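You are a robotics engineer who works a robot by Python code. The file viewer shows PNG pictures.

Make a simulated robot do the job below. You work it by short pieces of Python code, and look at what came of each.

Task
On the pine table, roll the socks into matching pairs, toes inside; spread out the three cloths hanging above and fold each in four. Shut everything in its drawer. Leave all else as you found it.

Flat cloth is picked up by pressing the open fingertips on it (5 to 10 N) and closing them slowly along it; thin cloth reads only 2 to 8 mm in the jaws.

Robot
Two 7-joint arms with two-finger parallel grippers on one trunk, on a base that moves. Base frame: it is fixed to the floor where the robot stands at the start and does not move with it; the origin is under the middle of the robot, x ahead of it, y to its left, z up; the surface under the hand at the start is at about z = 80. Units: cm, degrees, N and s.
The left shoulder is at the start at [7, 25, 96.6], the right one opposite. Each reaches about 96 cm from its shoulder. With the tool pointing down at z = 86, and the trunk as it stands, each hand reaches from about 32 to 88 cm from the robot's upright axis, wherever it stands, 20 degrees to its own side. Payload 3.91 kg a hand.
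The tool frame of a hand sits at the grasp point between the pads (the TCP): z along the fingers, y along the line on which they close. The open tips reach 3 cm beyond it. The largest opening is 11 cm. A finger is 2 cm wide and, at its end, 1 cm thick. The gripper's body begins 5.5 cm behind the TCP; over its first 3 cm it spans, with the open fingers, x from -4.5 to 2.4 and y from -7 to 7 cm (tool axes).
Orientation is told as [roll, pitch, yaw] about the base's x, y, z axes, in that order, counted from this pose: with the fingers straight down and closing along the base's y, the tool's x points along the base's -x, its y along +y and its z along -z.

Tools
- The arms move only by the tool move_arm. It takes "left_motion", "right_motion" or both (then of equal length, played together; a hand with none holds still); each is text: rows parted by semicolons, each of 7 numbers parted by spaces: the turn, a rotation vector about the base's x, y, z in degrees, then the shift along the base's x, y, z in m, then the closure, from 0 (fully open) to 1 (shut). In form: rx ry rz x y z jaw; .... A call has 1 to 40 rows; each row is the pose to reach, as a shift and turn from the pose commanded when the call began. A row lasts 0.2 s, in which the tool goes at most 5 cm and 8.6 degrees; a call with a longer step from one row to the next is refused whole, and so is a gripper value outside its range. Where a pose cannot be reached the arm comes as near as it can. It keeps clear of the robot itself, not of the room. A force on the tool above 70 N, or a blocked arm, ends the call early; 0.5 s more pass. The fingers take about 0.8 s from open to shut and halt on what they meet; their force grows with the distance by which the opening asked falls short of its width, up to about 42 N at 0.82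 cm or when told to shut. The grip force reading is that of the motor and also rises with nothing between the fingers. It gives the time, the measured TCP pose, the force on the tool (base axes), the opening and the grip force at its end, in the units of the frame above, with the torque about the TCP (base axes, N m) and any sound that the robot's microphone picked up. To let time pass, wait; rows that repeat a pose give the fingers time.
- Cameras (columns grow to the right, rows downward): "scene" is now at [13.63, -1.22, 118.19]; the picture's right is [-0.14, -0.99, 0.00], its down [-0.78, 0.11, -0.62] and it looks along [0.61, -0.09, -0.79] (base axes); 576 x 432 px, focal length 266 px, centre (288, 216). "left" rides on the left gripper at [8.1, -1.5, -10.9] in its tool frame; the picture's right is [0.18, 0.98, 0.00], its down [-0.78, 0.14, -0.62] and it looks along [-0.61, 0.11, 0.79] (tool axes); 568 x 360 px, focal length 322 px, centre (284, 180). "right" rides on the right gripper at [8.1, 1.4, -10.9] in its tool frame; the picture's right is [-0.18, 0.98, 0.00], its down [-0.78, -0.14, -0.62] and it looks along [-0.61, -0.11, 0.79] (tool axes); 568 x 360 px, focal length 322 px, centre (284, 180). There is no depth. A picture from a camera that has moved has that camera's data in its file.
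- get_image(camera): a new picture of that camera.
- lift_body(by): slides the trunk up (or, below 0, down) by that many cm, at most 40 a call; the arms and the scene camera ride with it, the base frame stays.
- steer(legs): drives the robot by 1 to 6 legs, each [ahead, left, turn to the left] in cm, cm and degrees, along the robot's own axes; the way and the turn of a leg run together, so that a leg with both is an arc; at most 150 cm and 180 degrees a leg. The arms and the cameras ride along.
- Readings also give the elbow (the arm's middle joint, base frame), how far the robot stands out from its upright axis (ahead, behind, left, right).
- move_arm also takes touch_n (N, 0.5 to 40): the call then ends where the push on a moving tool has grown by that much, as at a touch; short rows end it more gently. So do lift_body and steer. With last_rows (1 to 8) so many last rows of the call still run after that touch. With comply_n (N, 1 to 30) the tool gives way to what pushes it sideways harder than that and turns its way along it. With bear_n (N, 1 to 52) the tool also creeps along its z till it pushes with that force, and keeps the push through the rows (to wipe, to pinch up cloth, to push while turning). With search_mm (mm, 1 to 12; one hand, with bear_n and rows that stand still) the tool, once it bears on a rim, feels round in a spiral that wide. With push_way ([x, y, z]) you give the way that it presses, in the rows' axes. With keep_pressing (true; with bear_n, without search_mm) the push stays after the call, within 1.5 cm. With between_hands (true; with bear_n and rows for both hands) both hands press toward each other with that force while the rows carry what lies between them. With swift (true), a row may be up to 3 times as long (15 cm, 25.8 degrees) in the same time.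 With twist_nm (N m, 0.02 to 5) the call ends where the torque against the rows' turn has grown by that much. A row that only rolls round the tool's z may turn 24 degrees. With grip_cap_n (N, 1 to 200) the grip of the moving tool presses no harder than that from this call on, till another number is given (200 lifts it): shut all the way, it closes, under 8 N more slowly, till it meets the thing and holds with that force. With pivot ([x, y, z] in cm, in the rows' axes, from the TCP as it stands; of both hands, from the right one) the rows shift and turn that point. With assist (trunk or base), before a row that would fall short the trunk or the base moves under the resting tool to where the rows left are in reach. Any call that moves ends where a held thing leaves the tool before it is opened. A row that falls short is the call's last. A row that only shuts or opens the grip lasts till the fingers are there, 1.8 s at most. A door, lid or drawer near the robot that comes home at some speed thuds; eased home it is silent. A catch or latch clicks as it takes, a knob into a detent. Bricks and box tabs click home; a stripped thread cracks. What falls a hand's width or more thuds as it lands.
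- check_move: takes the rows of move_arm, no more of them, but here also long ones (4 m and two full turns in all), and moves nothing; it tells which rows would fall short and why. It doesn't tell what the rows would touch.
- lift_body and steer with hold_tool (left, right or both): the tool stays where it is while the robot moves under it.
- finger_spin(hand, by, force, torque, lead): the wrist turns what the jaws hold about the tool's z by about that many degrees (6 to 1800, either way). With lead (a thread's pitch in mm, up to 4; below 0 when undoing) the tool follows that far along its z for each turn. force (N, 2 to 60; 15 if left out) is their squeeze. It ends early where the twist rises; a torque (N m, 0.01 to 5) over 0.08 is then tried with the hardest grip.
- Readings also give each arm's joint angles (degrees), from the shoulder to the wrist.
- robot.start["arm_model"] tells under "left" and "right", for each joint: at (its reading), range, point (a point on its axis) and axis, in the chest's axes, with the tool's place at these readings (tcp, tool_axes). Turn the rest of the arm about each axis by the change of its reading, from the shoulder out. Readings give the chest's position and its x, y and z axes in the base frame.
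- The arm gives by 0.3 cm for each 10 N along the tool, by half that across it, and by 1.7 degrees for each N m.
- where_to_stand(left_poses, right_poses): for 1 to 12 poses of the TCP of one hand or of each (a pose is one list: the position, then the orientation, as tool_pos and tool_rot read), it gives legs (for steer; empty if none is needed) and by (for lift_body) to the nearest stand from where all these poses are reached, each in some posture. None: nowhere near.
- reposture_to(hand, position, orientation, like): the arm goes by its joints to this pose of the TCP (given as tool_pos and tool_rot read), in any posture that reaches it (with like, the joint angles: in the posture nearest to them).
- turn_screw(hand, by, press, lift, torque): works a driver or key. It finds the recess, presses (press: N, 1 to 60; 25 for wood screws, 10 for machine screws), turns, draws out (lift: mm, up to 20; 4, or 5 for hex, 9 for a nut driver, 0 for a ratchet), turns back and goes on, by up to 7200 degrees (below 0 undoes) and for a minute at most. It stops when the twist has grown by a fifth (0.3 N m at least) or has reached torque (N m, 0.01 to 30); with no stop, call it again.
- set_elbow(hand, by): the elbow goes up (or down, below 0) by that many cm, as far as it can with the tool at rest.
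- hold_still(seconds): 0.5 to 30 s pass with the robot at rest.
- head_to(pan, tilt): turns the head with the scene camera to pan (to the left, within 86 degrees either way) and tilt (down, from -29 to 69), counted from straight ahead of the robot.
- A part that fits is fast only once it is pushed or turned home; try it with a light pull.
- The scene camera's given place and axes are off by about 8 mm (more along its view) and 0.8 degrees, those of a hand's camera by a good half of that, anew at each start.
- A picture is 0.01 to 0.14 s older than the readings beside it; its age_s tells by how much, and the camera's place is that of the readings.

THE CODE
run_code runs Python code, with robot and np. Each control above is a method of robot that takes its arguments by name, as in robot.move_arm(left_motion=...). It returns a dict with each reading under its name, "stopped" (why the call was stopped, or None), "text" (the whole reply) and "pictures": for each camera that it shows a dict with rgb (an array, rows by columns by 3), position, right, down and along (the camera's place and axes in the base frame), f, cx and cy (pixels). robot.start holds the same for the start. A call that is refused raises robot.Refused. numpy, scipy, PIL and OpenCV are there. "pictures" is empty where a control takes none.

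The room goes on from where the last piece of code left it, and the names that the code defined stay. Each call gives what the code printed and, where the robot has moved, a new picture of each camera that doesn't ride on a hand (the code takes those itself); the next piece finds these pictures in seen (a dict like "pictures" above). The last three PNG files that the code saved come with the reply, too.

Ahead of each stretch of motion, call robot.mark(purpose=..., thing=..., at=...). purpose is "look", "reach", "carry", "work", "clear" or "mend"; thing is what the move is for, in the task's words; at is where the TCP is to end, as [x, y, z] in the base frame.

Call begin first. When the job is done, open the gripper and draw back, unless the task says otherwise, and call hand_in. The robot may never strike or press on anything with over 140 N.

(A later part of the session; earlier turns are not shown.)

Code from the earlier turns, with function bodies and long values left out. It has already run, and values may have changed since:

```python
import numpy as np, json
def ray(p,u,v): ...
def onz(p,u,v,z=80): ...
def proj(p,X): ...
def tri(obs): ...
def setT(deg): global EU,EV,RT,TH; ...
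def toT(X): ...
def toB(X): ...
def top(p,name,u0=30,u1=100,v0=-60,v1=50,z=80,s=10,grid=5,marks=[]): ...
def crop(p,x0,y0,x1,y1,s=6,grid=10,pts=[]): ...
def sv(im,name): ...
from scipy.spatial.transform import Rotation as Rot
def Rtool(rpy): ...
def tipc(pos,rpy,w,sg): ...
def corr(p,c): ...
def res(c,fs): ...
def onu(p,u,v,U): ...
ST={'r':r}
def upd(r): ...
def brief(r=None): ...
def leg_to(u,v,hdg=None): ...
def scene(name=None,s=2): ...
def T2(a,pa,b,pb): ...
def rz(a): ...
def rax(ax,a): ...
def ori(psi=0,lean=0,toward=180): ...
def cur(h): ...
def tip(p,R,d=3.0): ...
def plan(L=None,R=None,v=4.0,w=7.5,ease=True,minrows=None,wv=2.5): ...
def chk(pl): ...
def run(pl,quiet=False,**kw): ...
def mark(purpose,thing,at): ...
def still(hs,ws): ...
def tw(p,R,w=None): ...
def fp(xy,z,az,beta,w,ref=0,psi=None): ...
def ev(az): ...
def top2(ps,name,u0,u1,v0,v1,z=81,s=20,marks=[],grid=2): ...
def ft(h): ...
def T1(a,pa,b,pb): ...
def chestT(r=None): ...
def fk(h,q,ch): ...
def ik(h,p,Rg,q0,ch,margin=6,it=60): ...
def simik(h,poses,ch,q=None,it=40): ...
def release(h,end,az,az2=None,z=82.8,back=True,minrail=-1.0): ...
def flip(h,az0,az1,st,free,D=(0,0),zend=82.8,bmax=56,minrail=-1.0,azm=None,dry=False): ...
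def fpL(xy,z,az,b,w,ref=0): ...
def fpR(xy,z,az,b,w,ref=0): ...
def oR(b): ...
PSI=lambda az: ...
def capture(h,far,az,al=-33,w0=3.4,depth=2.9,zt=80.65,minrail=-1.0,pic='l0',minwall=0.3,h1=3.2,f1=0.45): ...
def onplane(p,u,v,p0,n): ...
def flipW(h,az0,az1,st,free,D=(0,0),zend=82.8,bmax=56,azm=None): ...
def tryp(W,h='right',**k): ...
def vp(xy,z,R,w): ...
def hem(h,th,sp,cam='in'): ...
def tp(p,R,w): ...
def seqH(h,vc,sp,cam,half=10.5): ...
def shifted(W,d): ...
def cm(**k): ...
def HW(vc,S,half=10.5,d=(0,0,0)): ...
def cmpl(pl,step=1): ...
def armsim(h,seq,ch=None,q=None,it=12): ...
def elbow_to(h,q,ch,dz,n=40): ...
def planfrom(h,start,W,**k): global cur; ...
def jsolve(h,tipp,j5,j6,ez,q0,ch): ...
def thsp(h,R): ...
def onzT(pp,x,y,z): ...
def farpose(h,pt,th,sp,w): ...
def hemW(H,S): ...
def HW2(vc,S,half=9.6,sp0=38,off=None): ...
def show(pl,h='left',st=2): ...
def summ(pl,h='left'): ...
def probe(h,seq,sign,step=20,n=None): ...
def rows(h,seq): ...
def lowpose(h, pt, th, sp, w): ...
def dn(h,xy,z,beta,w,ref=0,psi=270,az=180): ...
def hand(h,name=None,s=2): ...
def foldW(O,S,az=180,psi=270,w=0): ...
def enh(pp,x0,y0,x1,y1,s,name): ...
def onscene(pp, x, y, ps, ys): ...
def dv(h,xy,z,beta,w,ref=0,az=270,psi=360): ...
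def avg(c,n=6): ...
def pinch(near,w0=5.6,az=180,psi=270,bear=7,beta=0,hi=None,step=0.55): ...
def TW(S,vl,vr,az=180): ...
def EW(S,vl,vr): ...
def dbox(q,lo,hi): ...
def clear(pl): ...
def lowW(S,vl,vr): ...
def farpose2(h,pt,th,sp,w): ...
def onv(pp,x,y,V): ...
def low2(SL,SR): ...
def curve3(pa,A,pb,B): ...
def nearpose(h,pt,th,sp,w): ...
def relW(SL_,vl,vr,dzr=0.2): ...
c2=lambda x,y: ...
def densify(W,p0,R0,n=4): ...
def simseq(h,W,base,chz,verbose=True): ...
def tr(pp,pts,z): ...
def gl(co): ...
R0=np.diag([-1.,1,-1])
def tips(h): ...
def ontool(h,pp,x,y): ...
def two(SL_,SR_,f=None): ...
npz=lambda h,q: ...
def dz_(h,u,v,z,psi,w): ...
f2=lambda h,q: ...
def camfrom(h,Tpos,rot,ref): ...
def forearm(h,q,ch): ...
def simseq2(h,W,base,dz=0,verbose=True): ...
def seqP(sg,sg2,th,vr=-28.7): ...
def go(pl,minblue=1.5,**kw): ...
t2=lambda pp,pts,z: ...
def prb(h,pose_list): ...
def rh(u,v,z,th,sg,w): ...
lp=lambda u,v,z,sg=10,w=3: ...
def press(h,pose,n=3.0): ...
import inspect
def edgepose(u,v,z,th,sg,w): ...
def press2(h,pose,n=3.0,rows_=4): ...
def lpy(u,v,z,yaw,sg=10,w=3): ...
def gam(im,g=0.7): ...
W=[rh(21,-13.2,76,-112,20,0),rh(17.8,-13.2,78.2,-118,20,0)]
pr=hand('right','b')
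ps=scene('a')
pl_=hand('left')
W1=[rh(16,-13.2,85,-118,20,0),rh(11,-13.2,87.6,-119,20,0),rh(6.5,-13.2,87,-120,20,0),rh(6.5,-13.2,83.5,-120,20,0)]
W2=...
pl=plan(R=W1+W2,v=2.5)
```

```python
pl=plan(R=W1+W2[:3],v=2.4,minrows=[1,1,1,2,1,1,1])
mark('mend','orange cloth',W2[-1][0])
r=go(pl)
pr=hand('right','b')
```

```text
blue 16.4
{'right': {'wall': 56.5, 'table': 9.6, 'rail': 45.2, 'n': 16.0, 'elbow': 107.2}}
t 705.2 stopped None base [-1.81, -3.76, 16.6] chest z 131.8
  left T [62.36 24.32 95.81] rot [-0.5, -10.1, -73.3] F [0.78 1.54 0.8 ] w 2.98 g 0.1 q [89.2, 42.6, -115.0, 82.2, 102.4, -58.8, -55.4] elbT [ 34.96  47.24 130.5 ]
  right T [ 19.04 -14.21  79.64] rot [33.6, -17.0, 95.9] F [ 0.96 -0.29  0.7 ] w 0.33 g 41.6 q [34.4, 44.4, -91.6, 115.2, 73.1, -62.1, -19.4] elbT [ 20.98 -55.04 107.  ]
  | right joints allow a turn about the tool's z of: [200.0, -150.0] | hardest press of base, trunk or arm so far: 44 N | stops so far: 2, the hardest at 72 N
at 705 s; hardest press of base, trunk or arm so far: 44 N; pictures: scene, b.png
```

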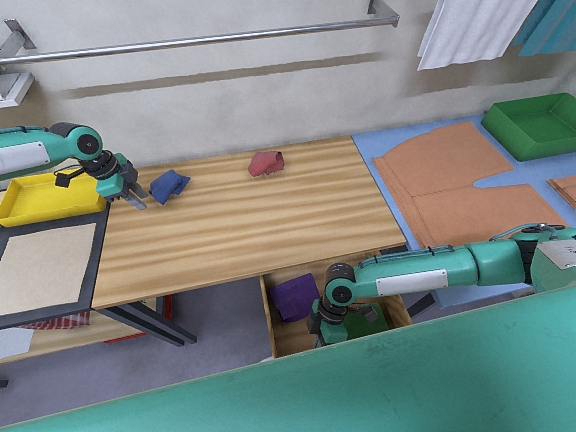

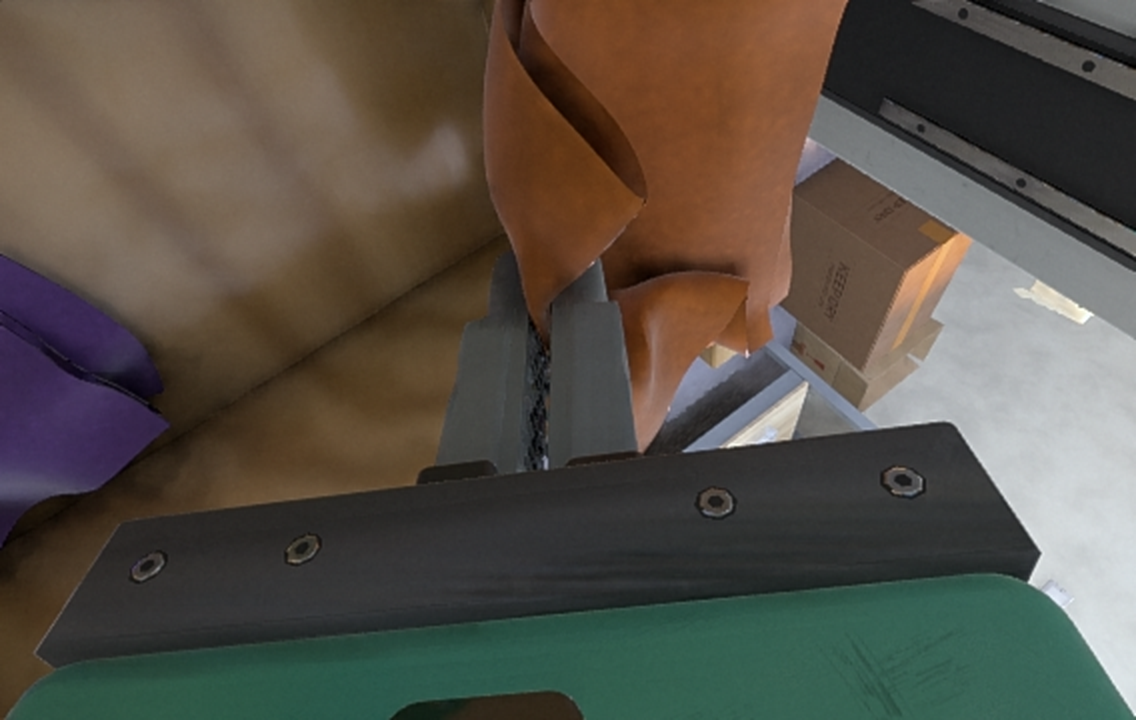

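```python
sv(gam(crop(pr,230,60,430,240,s=6)),'a')
for nm,(x,y) in dict(a=(748,281),b=(680,272),c=(620,292),d=(748,353),e=(773,335),f=(790,270),g=(845,3),h=(640,450)).items(): print(nm,onzT(pr,x,y,76),onzT(pr,x,y,77.5),onzT(pr,x,y,79))
print(toT(pr['position']))
pl_=hand('left','c')
```

```text
a [ 8.76 -4.52 76.  ] [10.58 -7.47 77.5 ] [ 12.4  -10.42  79.  ]
b [12.3  -8.07 76.  ] [ 13.63 -10.52  77.5 ] [ 14.95 -12.97  79.  ]
c [14.81 -9.18 76.  ] [ 15.78 -11.47  77.5 ] [ 16.76 -13.77  79.  ]
d [ 8.01  1.64 76.  ] [ 9.94 -2.17 77.5 ] [11.86 -5.97 79.  ]
e [ 6.37  1.73 76.  ] [ 8.52 -2.09 77.5 ] [10.68 -5.91 79.  ]
f [ 6.18 -3.05 76.  ] [ 8.36 -6.2  77.5 ] [10.54 -9.36 79.  ]
g [  6.42 -14.63  76.  ] [  8.57 -16.16  77.5 ] [ 10.71 -17.7   79.  ]
h [14.8   3.27 76.  ] [15.78 -0.77 77.5 ] [16.75 -4.8  79.  ]
[ 21.77 -25.6   86.73]
at 708 s; hardest press of base, trunk or arm so far: 44 N; pictures: a.png, c.png
```

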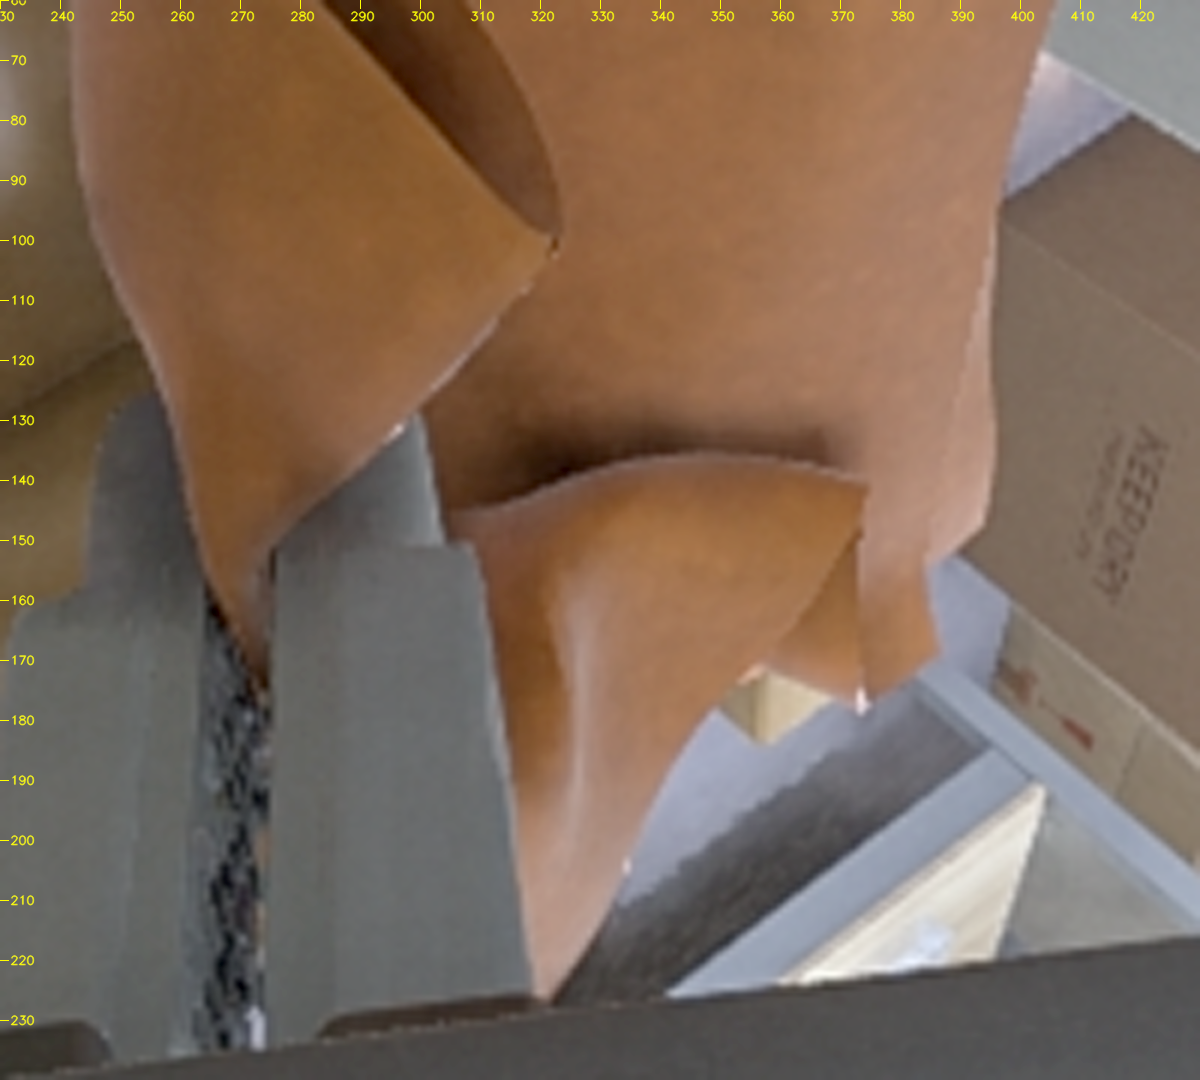

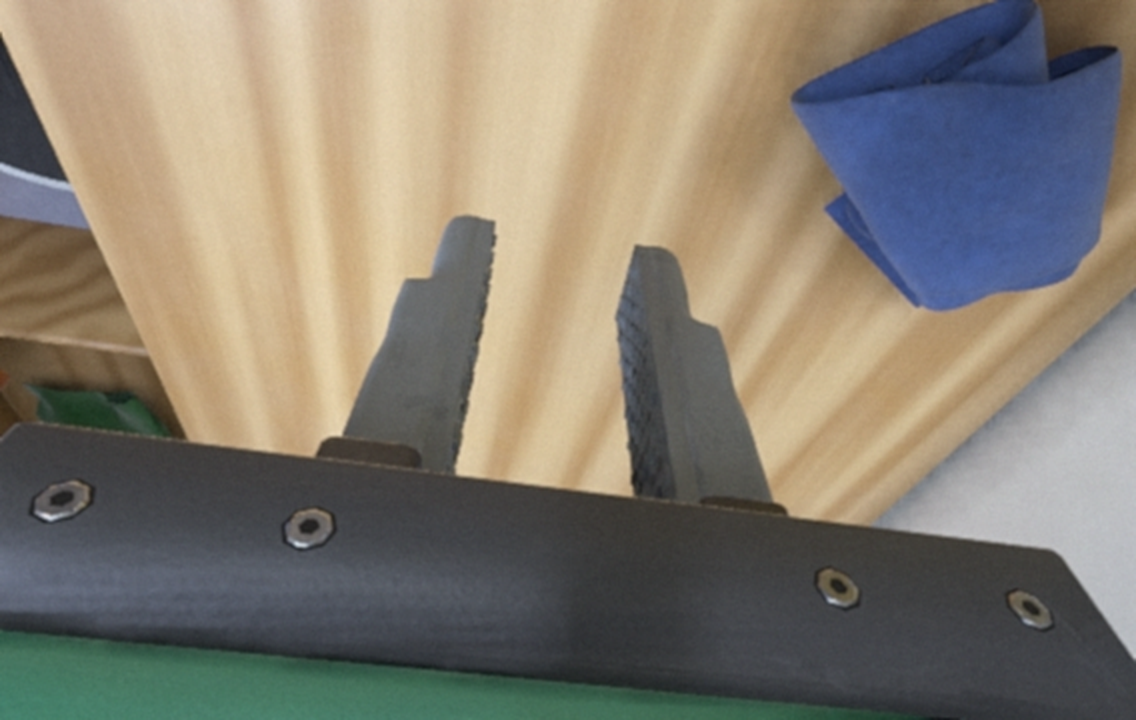

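```python
W=[rh(20,-13.2,73.5,-123,20,0),rh(22,-13.2,70.4,-123,20,0),rh(24,-13.2,68.3,-123,20,0)]
pl=plan(R=W,v=1.6)
mark('carry','orange cloth',W[-1][0])
r=go(pl)
pr=hand('right','b');ps=scene();sv(gam(crop(ps,265,300,365,365,s=10)),'a')
```

```text
blue 12.4
{'right': {'wall': 49.7, 'table': 2.5, 'rail': 42.7, 'n': 8.0, 'elbow': 104.1}}
t 710.2 stopped None base [-1.81, -3.76, 16.6] chest z 131.8
  left T [62.39 24.28 95.77] rot [-0.5, -10.1, -73.3] F [0.53 1.41 0.9 ] w 2.98 g 0.1 q [89.2, 42.5, -115.0, 82.2, 102.4, -58.8, -55.3] elbT [ 34.92  47.15 130.5 ]
  right T [ 25.45 -14.2   70.67] rot [34.4, -16.5, 95.5] F [0.57 0.14 0.6 ] w 0.33 g 42.1 q [33.5, 36.4, -89.7, 93.3, 81.2, -60.8, -34.9] elbT [ 22.52 -50.6  104.  ]
  | right joints allow a turn about the tool's z of: [210.0, -130.0] | hardest press of base, trunk or arm so far: 44 N | stops so far: 2, the hardest at 72 N
at 710 s; hardest press of base, trunk or arm so far: 44 N; pictures: scene, b.png, a.png
```

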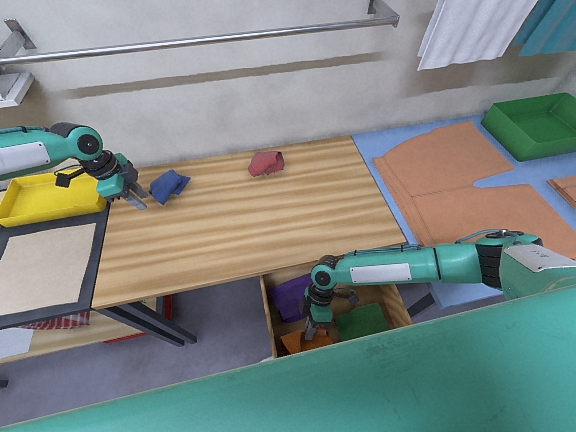

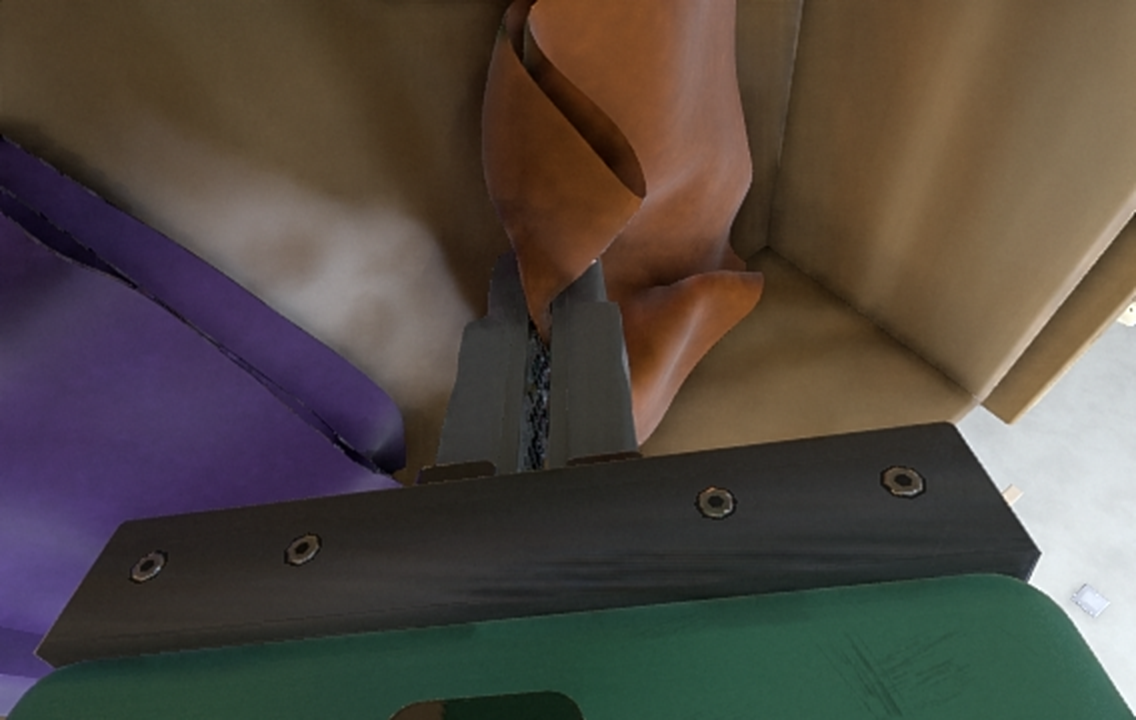

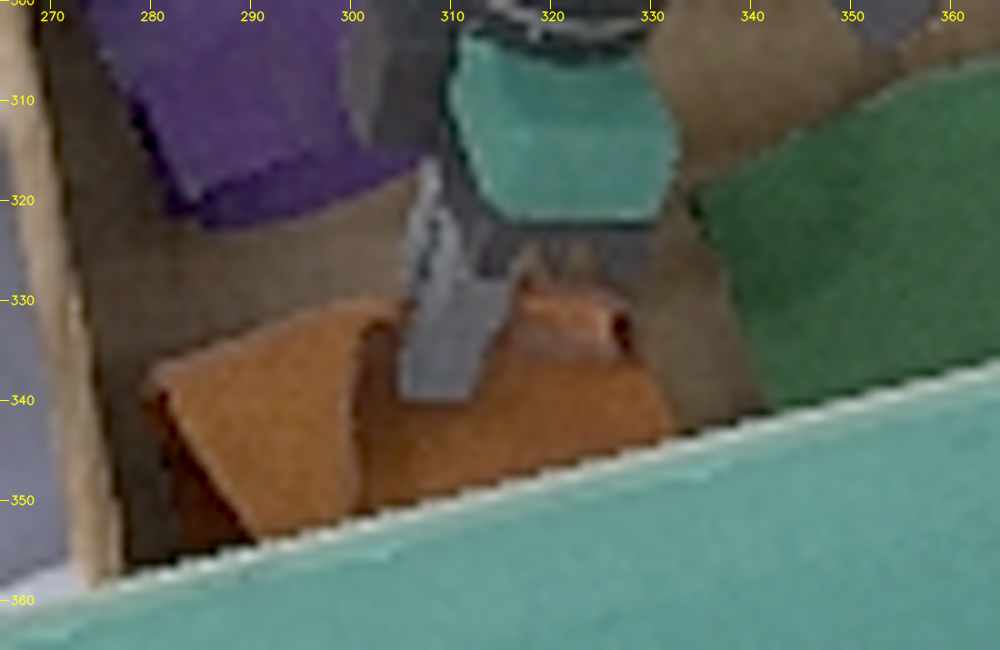

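```python
S=[(23.85,-13.2,68.35,-121,20,1.8),(25.6,-13.0,68.0,-116,18,1.8)]
pl=plan(R=[npz('right',q) for q in S],minrows=[3,3])
mark('clear','orange cloth',pl['right'][-1][0])
r=go(pl)
pr=hand('right','b');ps=scene();sv(gam(crop(ps,265,300,365,365,s=10)),'a')
```

```text
blue 12.3
{'right': {'wall': 49.4, 'table': 2.6, 'rail': 42.0, 'n': 7.0, 'elbow': 104.0}}
t 712.0 stopped None base [-1.81, -3.76, 16.6] chest z 131.85
  left T [62.39 24.3  95.76] rot [-0.5, -10.1, -73.3] F [1.07 1.14 0.6 ] w 2.98 g 0.1 q [89.1, 42.5, -115.0, 82.2, 102.4, -58.7, -55.3] elbT [ 34.92  47.15 130.5 ]
  right T [ 27.74 -13.92  70.24] rot [27.7, -15.9, 98.5] F [ 0.42 -0.34  0.3 ] w 1.75 g 0.0 q [35.6, 35.5, -91.3, 93.4, 75.3, -58.9, -32.4] elbT [ 23.74 -50.04 104.41]
  | right joints allow a turn about the tool's z of: [210.0, -140.0] | hardest press of base, trunk or arm so far: 44 N | stops so far: 2, the hardest at 72 N
at 712 s; hardest press of base, trunk or arm so far: 44 N; pictures: scene, b.png, a.png
```

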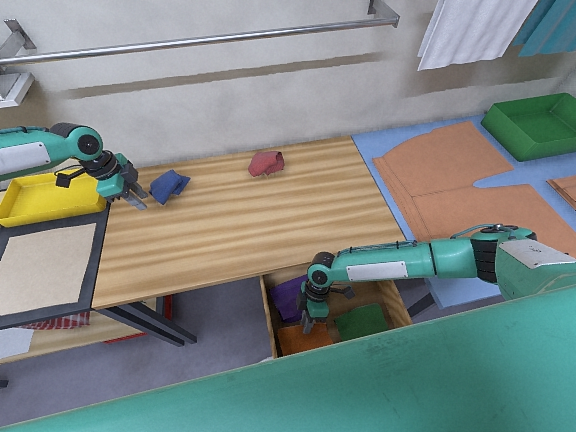

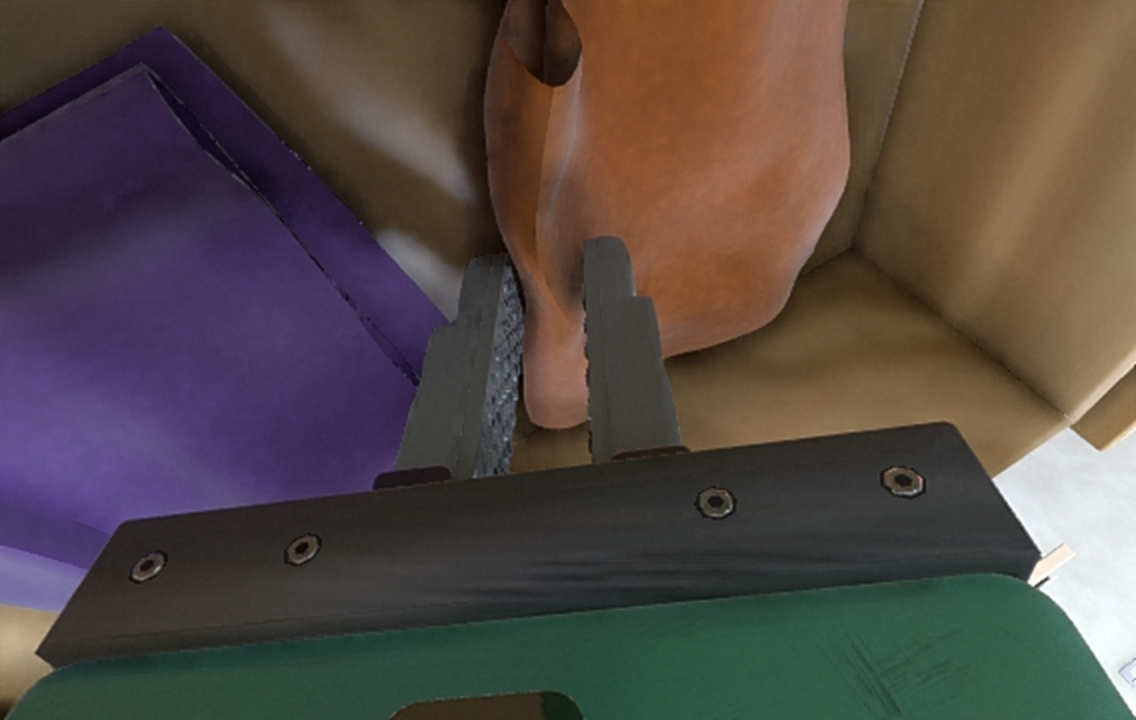

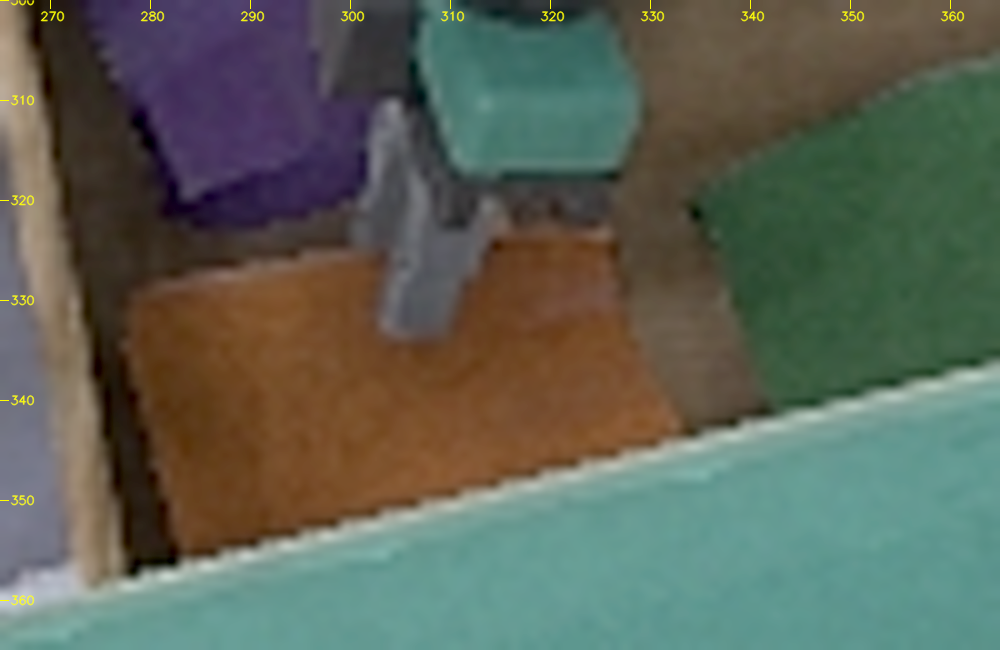

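```python
S=[(26.9,-13.0,68.4,-110,16,2.0),(28.2,-13.2,71,-102,12,2.4),(27,-17,79,-92,4,3.5)]
pl=plan(R=[npz('right',q) for q in S],minrows=[2,2,2])
mark('clear','orange cloth',pl['right'][-1][0])
r=go(pl)
pr=hand('right','b');ps=scene('a');top2([ps,pr],'c',10,45,-30,-2,z=66.6,s=18,grid=2)
```

```text
blue 13.4
{'right': {'wall': 49.4, 'table': 2.1, 'rail': 41.2, 'n': 8.0, 'elbow': 104.5}}
t 714.2 stopped None base [-1.81, -3.76, 16.6] chest z 131.72
  left T [62.4  24.28 95.76] rot [-0.5, -10.1, -73.3] F [0.88 1.2  0.8 ] w 2.98 g 0.1 q [89.2, 42.5, -114.9, 82.2, 102.4, -58.8, -55.3] elbT [ 34.96  47.25 130.49]
  right T [ 28.79 -17.25  81.95] rot [1.7, -4.2, 106.9] F [ 0.82 -0.04  0.2 ] w 3.55 g 0.1 q [42.7, 43.5, -94.3, 122.4, 42.4, -75.3, -5.6] elbT [ 24.55 -54.56 109.3 ]
  | right joints allow a turn about the tool's z of: [250.0, -200.0] | hardest press of base, trunk or arm so far: 44 N | stops so far: 2, the hardest at 72 N
at 714 s; hardest press of base, trunk or arm so far: 44 N; pictures: scene, b.png, a.png, c.png
```

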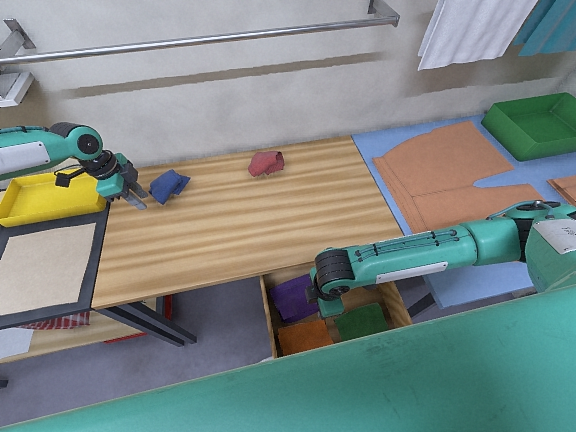

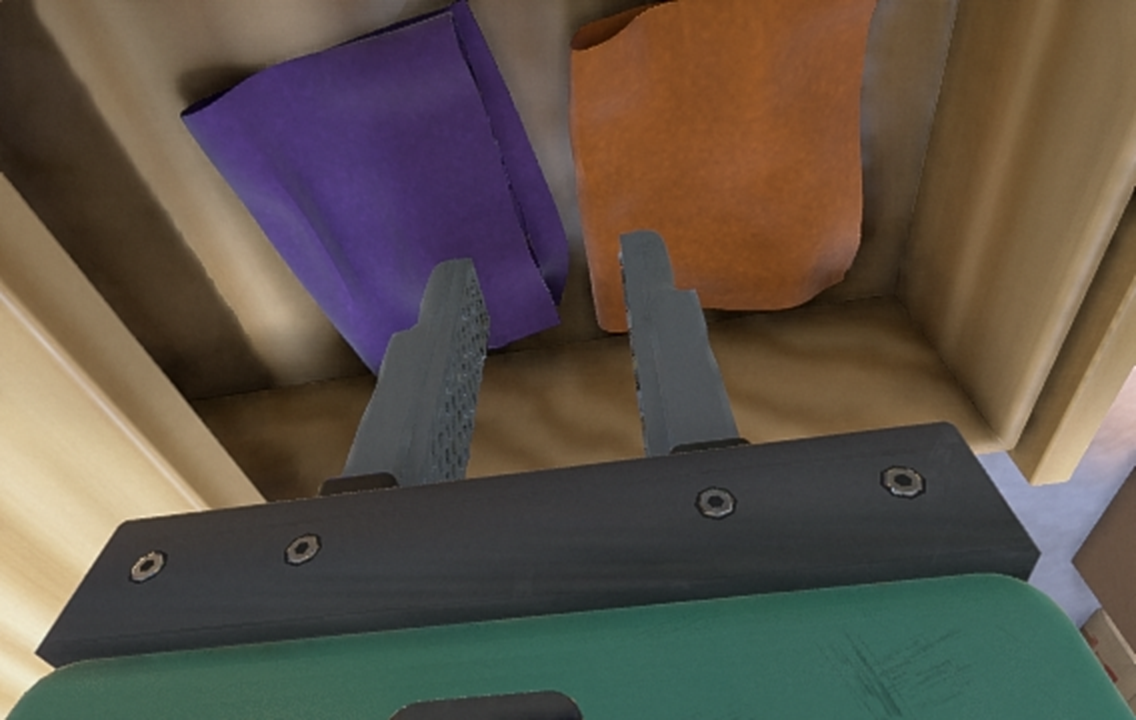

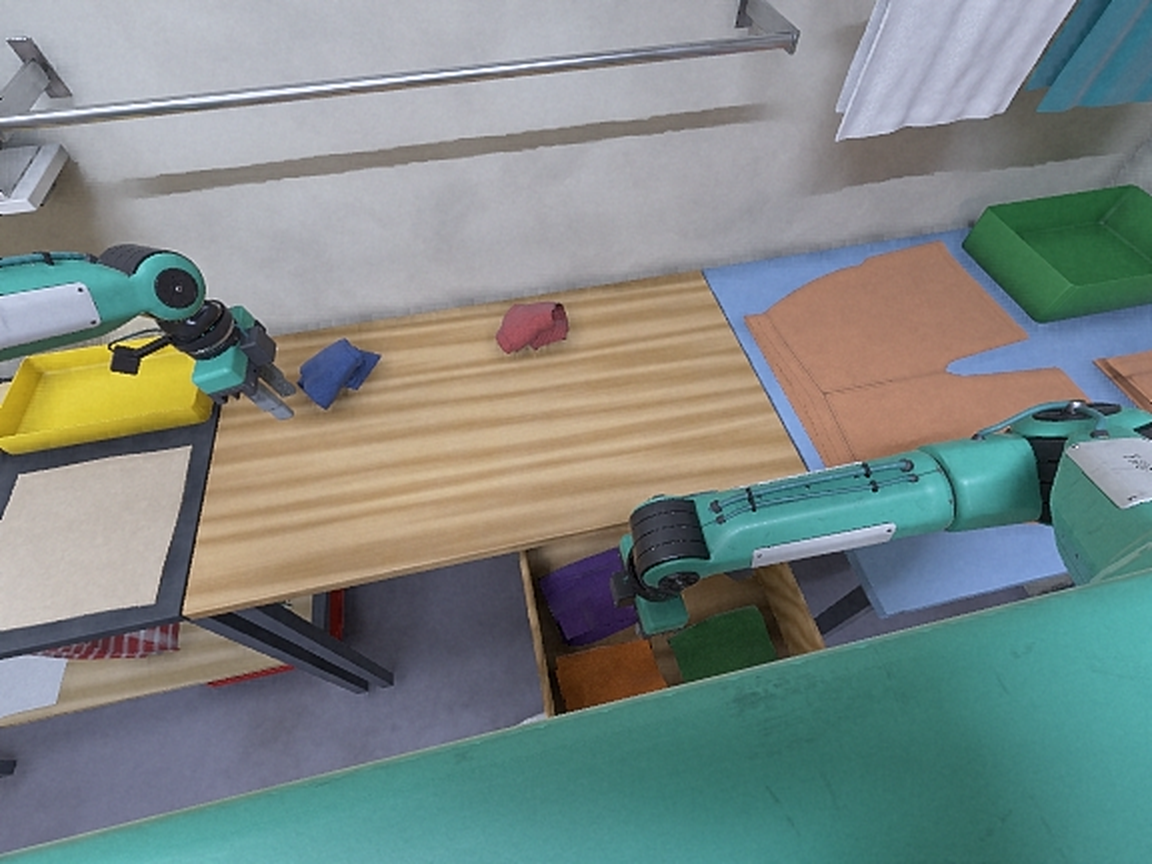

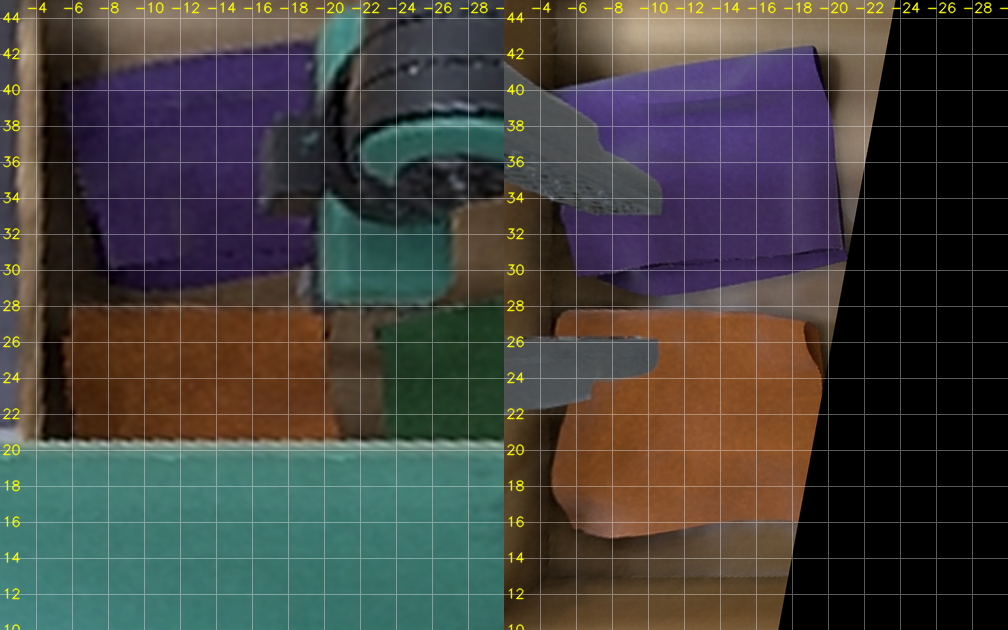

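```python
sv(gam(crop(pr,230,0,460,190,s=5)),'a')
pl_=hand('left')
sv(gam(crop(pl_,380,0,568,170,s=5)),'b')
top2([ps],'c',66,92,-24,32,z=83,s=20,grid=2)
```

```text
at 714 s; hardest press of base, trunk or arm so far: 44 N; pictures: a.png, b.png, c.png
```

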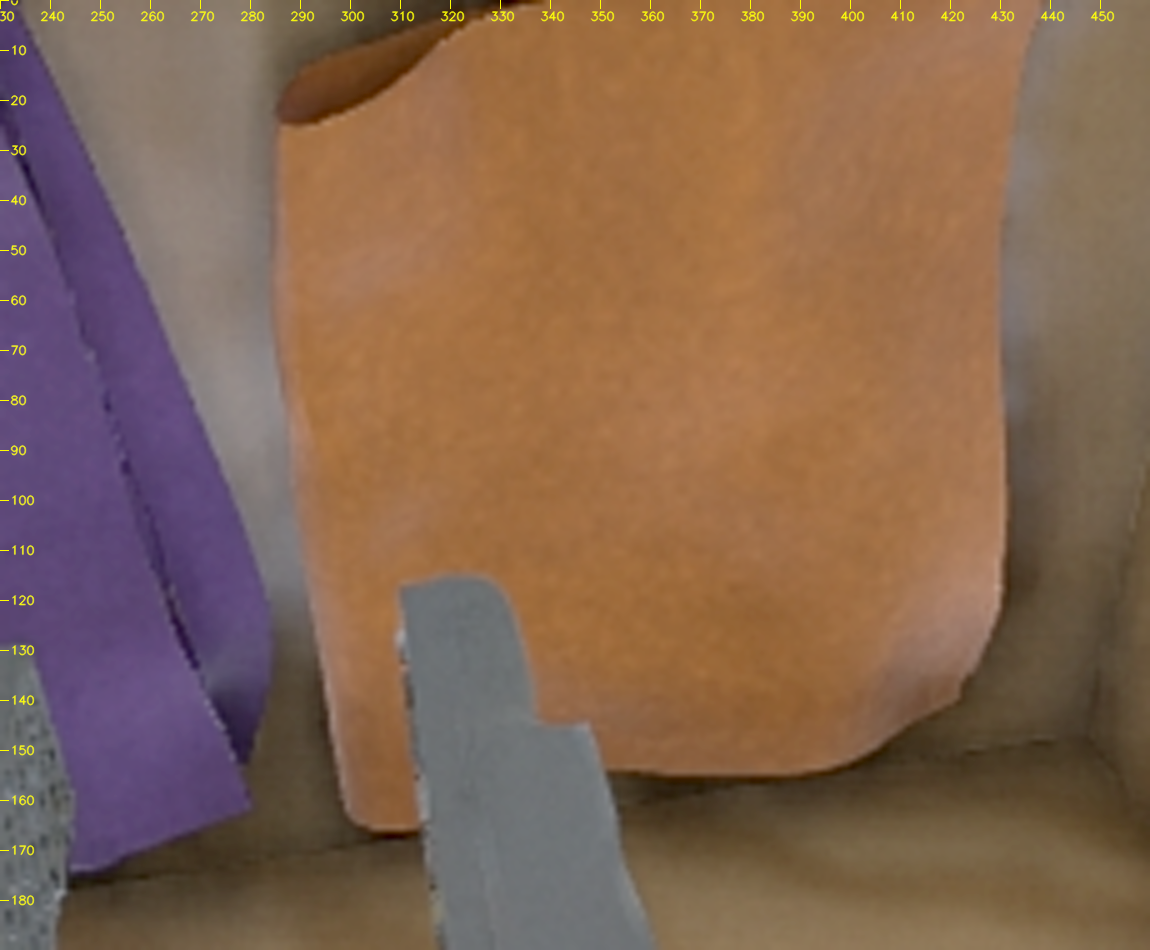

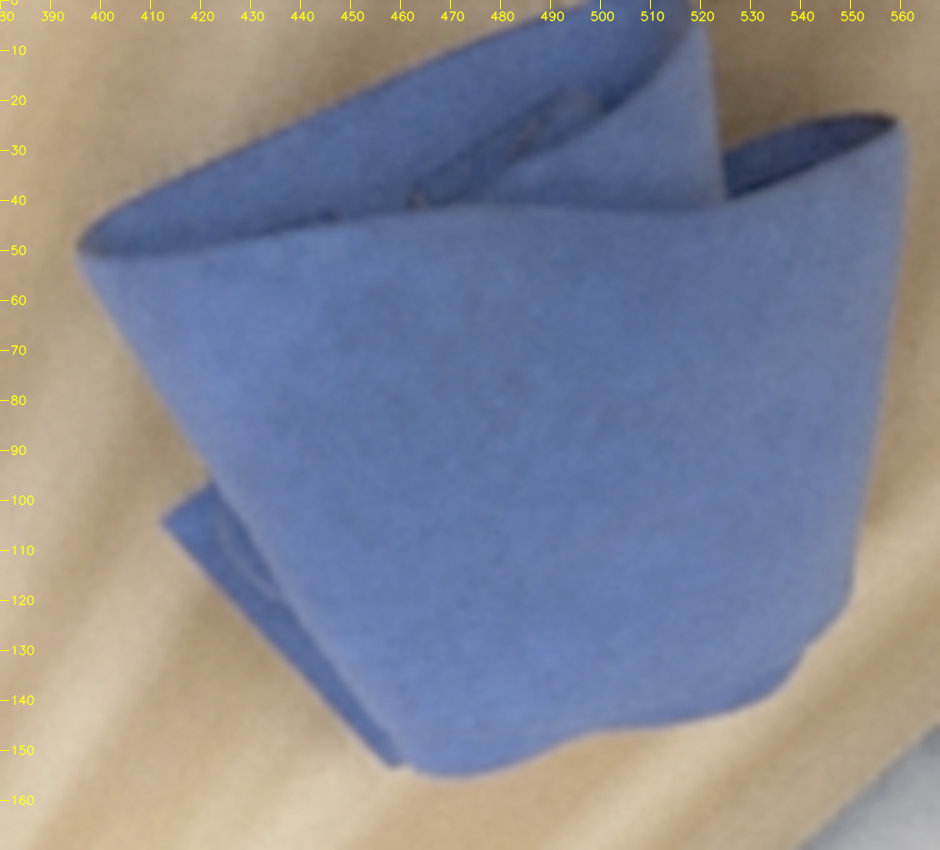

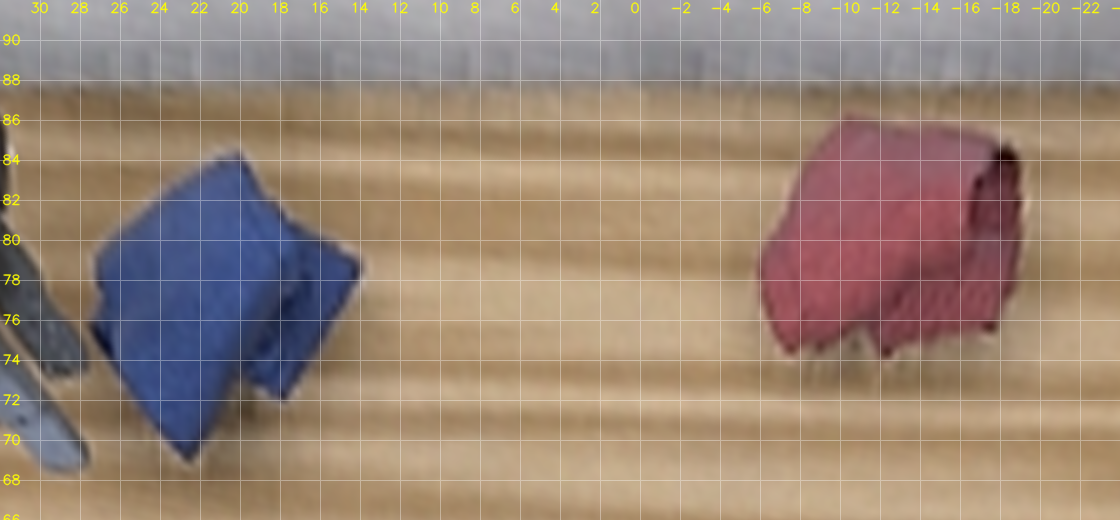

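```python
def gp(u,v,z,psi,w,lean=0,toward=180): return tp((u,v,z),ori(psi,lean,toward),w)
WLs=[gp(76,22.5,90,305,11,10,130),gp(78.3,21.2,80.5,313,11,10,133),gp(76,20,90,313,3,10,133),gp(48,8,90,345,3,10,165),gp(33.5,-25.5,86,360,3,10,180),gp(33.5,-25.5,70,360,3,10,180),gp(36,-25.7,67,360,3,10,180)]
WRs=[gp(37,-17,89,-270,5),gp(60,-15,92,-265,9,10,200),gp(80.5,-13.5,90,-260,11,10,250),gp(81.8,-13.2,81,-260,11,11,253),gp(78,-15,90,-260,3,11,253),gp(50,-28,90,-320,3,11,200),gp(33.5,-34,86,-360,3,11,160),gp(33.5,-34,70,-360,3,11,160),gp(36,-34.3,67,-360,3,12,150)]
for base in ((4,-3),):
    simseq2('left',WLs,base);simseq2('right',WRs,base)
for w_ in WLs: print(clear({'left':[w_]})['left'])
for w_ in WRs: print(clear({'right':[w_]})['right'])
```

```text
[76.  22.5 90. ] [  86.   34. -117.   69.  101.  -53.  -22.] el [ 45.  42. 129.] err 0.0 j6 -53 blue 74.2
   [78.3 21.2 80.5] [  76.   25. -115.   52.  104.  -48.  -22.] el [ 47.  37. 122.] err 0.0 j6 -48 blue 69.6
   [76. 20. 90.] [  87.   31. -118.   70.  101.  -52.  -11.] el [ 46.  41. 129.] err 0.0 j6 -49 blue 70.0
   [48.  8. 90.] [  91.   30. -127.  122.   58.  -59.   88.] el [ 46.  41. 131.] err 0.0 j6 -47 blue 59.3
   [ 33.5 -25.5  86. ] [  70.  -20. -114.   93.   61.  -80.  121.] el [ 45.   6. 118.] err 0.0 j6 -66 blue 29.6
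   [ 33.5 -25.5  70. ] [  53.  -21. -125.   72.   50.  -68.  115.] el [ 40.   6. 109.] err 0.0 j6 -68 blue 19.5
   [ 36.  -25.7  67. ] [  49.  -21. -123.   64.   48.  -65.  109.] el [ 38.   6. 107.] err 0.0 j6 -65 blue 18.2
   [ 37. -17.  89.] [ 51.  43. -90. 132.  51. -90.  -1.] el [ 35. -54. 112.] err 0.0 j6 -79 blue 21.5
   [ 60. -15.  92.] [ 62.  35. -83. 105.  59. -80. -26.] el [ 41. -50. 116.] err 0.0 j6 -80 blue 26.3
   [ 80.5 -13.5  90. ] [ 69.  14. -78.  48.  76. -73. -68.] el [ 48. -36. 118.] err 0.0 j6 -73 blue 29.3
   [ 81.8 -13.2  81. ] [ 65.   2. -76.  23.  78. -65. -82.] el [ 47. -28. 115.] err 0.0 j6 -65 blue 31.7
   [ 78. -15.  90.] [ 67.  19. -77.  58.  76. -73. -64.] el [ 47. -40. 117.] err 0.0 j6 -67 blue 30.6
   [ 50. -28.  90.] [ 49.  59. -77. 123.  53. -75.  25.] el [ 28. -61. 117.] err 0.0 j6 -73 blue 27.7
   [ 33.5 -34.   86. ] [ 28.  72. -80. 139.  28. -75.  76.] el [ 18. -66. 119.] err 0.0 j6 -75 blue 24.9
   [ 33.5 -34.   70. ] [ 21.  60. -85. 116.  17. -61.  78.] el [ 19. -62. 111.] err 0.0 j6 -61 blue 12.0
   [ 36.  -34.3  67. ] [ 22.  56. -85. 109.  18. -61.  76.] el [ 20. -60. 109.] err 0.0 j6 -61 blue 10.0
{'wall': np.float64(7.2), 'table': np.float64(15.3), 'rail': np.float64(-2.2), 'n': 1}
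{'wall': np.float64(5.1), 'table': np.float64(8.5), 'rail': np.float64(2.7), 'n': 1}
{'wall': np.float64(7.4), 'table': np.float64(17.8), 'rail': np.float64(-2.1), 'n': 1}
{'wall': np.float64(37.8), 'table': np.float64(18.0), 'rail': np.float64(25.6), 'n': 1}
{'wall': np.float64(54.0), 'table': np.float64(15.8), 'rail': np.float64(41.7), 'n': 1}
{'wall': np.float64(54.0), 'table': np.float64(4.5), 'rail': np.float64(45.1), 'n': 1}
{'wall': np.float64(51.5), 'table': np.float64(2.2), 'rail': np.float64(44.0), 'n': 1}
{'wall': np.float64(46.5), 'table': np.float64(17.5), 'rail': np.float64(33.9), 'n': 1}
{'wall': np.float64(24.8), 'table': np.float64(19.1), 'rail': np.float64(12.6), 'n': 1}
{'wall': np.float64(3.2), 'table': np.float64(17.4), 'rail': np.float64(-5.2), 'n': 1}
{'wall': np.float64(1.9), 'table': np.float64(8.3), 'rail': np.float64(2.2), 'n': 1}
{'wall': np.float64(5.7), 'table': np.float64(17.3), 'rail': np.float64(-5.2), 'n': 1}
{'wall': np.float64(34.2), 'table': np.float64(17.5), 'rail': np.float64(22.0), 'n': 1}
{'wall': np.float64(54.1), 'table': np.float64(15.4), 'rail': np.float64(41.8), 'n': 1}
{'wall': np.float64(54.1), 'table': np.float64(2.7), 'rail': np.float64(45.2), 'n': 1}
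{'wall': np.float64(51.5), 'table': np.float64(0.2), 'rail': np.float64(44.2), 'n': 1}
at 714 s; hardest press of base, trunk or arm so far: 44 N; pictures: none, as the robot has not moved
```

```python
src=inspect.getsource(clear).replace("max(110-q[2],0,q[2]-125.3)","max(122.5-q[2],0,q[2]-126)");exec(src)
def bpose(w_):
    Rb=RT@w_[1]@R0.T
    return [float(x) for x in toB(w_[0])]+[float(x) for x in Rot.from_matrix(Rb).as_euler('xyz',degrees=True)]
print(bpose(cur('right')),ST['r']['right_tool_pos'],ST['r']['right_tool_rot'])
Lp=[gp(78.3,21.2,80.5,313,11,10,133),gp(33.5,-25.5,86,360,3,13,145),gp(36,-25.7,67,360,3,13,145)]
Rp=[gp(81.8,-13.2,81,-260,11,11,253),gp(33.5,-34,86,-360,3,11,160),gp(36,-34.3,67,-360,3,12,150)]
r=robot.where_to_stand(left_poses=[bpose(x) for x in Lp],right_poses=[bpose(x) for x in Rp]);print(r['text'])
for base,dz in (((4,-3),0),((5,-5),0),((4,-6),-4)):
    print(base,dz);simseq2('left',WLs[:4]+Lp[1:],base,dz);simseq2('right',WRs[:4],base,dz)
```

```text
[32.53, -8.249999999999998, 81.95, 1.699999999999996, -4.199999999999993, 106.9] [32.53, -8.25, 81.95] [1.7, -4.2, 106.9]
legs: None
by: None
(4, -3) 0
   [76.  22.5 90. ] [  86.   34. -117.   69.  101.  -53.  -22.] el [ 45.  42. 129.] err 0.0 j6 -53 blue 74.2
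   [78.3 21.2 80.5] [  76.   25. -115.   52.  104.  -48.  -22.] el [ 47.  37. 122.] err 0.0 j6 -48 blue 69.6
   [76. 20. 90.] [  87.   31. -118.   70.  101.  -52.  -11.] el [ 46.  41. 129.] err 0.0 j6 -49 blue 70.0
   [48.  8. 90.] [  91.   30. -127.  122.   58.  -59.   88.] el [ 46.  41. 131.] err 0.0 j6 -47 blue 59.3
   [ 33.5 -25.5  86. ] [  69.  -16. -114.   97.   53.  -76.  124.] el [ 46.   9. 117.] err 0.0 j6 -64 blue 31.3
   [ 36.  -25.7  67. ] [  51.  -17. -125.   70.   44.  -58.  115.] el [ 40.   8. 107.] err 0.0 j6 -58 blue 20.8
   [ 37. -17.  89.] [ 51.  43. -90. 132.  51. -90.  -1.] el [ 35. -54. 112.] err 0.0 j6 -79 blue 21.5
   [ 60. -15.  92.] [ 62.  35. -83. 105.  59. -80. -26.] el [ 41. -50. 116.] err 0.0 j6 -80 blue 26.3
   [ 80.5 -13.5  90. ] [ 69.  14. -78.  48.  76. -73. -68.] el [ 48. -36. 118.] err 0.0 j6 -73 blue 29.3
   [ 81.8 -13.2  81. ] [ 65.   2. -76.  23.  78. -65. -82.] el [ 47. -28. 115.] err 0.0 j6 -65 blue 31.7
(5, -5) 0
   [76.  22.5 90. ] [  87.   36. -117.   71.  101.  -52.  -23.] el [ 45.  42. 129.] err 0.0 j6 -52 blue 74.2
   [78.3 21.2 80.5] [  76.   28. -116.   55.  103.  -47.  -22.] el [ 47.  37. 122.] err 0.0 j6 -47 blue 69.6
   [76. 20. 90.] [  87.   34. -118.   72.  100.  -51.  -12.] el [ 46.  41. 129.] err 0.0 j6 -48 blue 70.0
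   [48.  8. 90.] [  90.   34. -126.  125.   56.  -60.   87.] el [ 46.  41. 130.] err 0.0 j6 -47 blue 59.3
   [ 33.5 -25.5  86. ] [  67.  -13. -114.  102.   50.  -78.  125.] el [ 47.   9. 116.] err 0.0 j6 -66 blue 31.3
   [ 36.  -25.7  67. ] [  51.  -14. -125.   74.   41.  -60.  116.] el [ 41.   8. 107.] err 0.0 j6 -60 blue 20.8
   [ 37. -17.  89.] [ 50.  39. -90. 132.  50. -92.   2.] el [ 37. -54. 111.] err 0.0 j6 -79 blue 21.1
   [ 60. -15.  92.] [ 62.  33. -83. 105.  58. -82. -23.] el [ 43. -51. 116.] err 0.0 j6 -82 blue 25.4
   [ 80.5 -13.5  90. ] [ 68.  13. -77.  51.  75. -74. -65.] el [ 49. -37. 118.] err 0.0 j6 -74 blue 28.7
   [ 81.8 -13.2  81. ] [ 64.   3. -77.  28.  76. -65. -78.] el [ 48. -31. 115.] err 0.0 j6 -65 blue 30.6
(4, -6) -4
   [76.  22.5 90. ] [  90.   38. -116.   72.  102.  -56.  -25.] el [ 44.  42. 127.] err 0.0 j6 -56 blue 73.4
   [78.3 21.2 80.5] [  80.   29. -116.   57.  104.  -50.  -23.] el [ 46.  37. 121.] err 0.0 j6 -50 blue 69.6
   [76. 20. 90.] [  91.   35. -117.   73.  102.  -55.  -13.] el [ 45.  40. 127.] err 0.0 j6 -51 blue 70.0
   [48.  8. 90.] [  96.   37. -126.  127.   62.  -60.   84.] el [ 44.  41. 130.] err 0.0 j6 -50 blue 59.3
   [ 33.5 -25.5  86. ] [  74.  -13. -112.  106.   56.  -77.  127.] el [ 48.   8. 117.] err 0.0 j6 -65 blue 31.3
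   [ 36.  -25.7  67. ] [  58.  -14. -125.   82.   45.  -61.  120.] el [ 43.   8. 106.] err 0.0 j6 -61 blue 20.8
   [ 37. -17.  89.] [ 54.  37. -87. 134.  56. -96.   4.] el [ 38. -54. 108.] err 0.0 j6 -80 blue 17.5
   [ 60. -15.  92.] [ 65.  32. -80. 106.  61. -86. -23.] el [ 43. -51. 113.] err 0.0 j6 -86 blue 22.8
   [ 80.5 -13.5  90. ] [ 71.  12. -76.  50.  75. -77. -64.] el [ 49. -38. 115.] err 0.0 j6 -77 blue 26.3
   [ 81.8 -13.2  81. ] [ 66.   3. -76.  31.  75. -69. -76.] el [ 48. -32. 112.] err 0.0 j6 -69 blue 28.4
at 714 s; hardest press of base, trunk or arm so far: 44 N; pictures: scene
```

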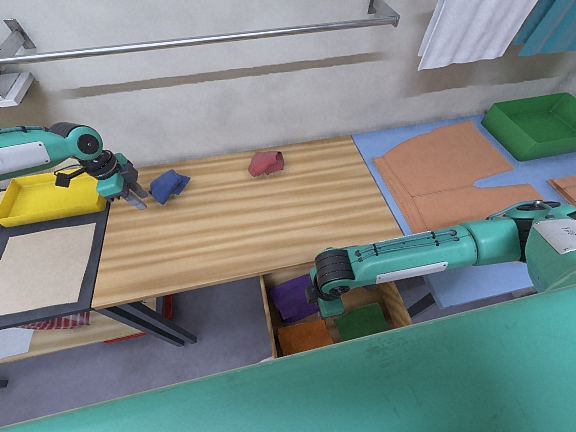

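```python
r=robot.where_to_stand(left_poses=[bpose(Lp[0])],right_poses=[bpose(Rp[0])]);print(r['text'])
r=robot.where_to_stand(left_poses=[bpose(x) for x in Lp[1:]],right_poses=[bpose(x) for x in Rp[1:]]);print(r['text'])
r=robot.where_to_stand(left_poses=[bpose(x) for x in Lp[1:]]);print(r['text'])
print([l for l in ST['r']['text'].split('\n') if 'stands out' in l or 'trunk' in l])
```

```text
legs: [[22.5, 15.0, 0.0]]
by: 0.0
legs: [[0.0, 0.0, -15.0]]
by: -10.0
legs: []
by: -30.0
['trunk travel left (down, up): [-75.3, 18.7]', 'stands out: [71.0, 29.0, 59.0, 58.0]', 'hardest press of base, trunk or arm so far: 44 N']
at 714 s; hardest press of base, trunk or arm so far: 44 N; pictures: scene
```

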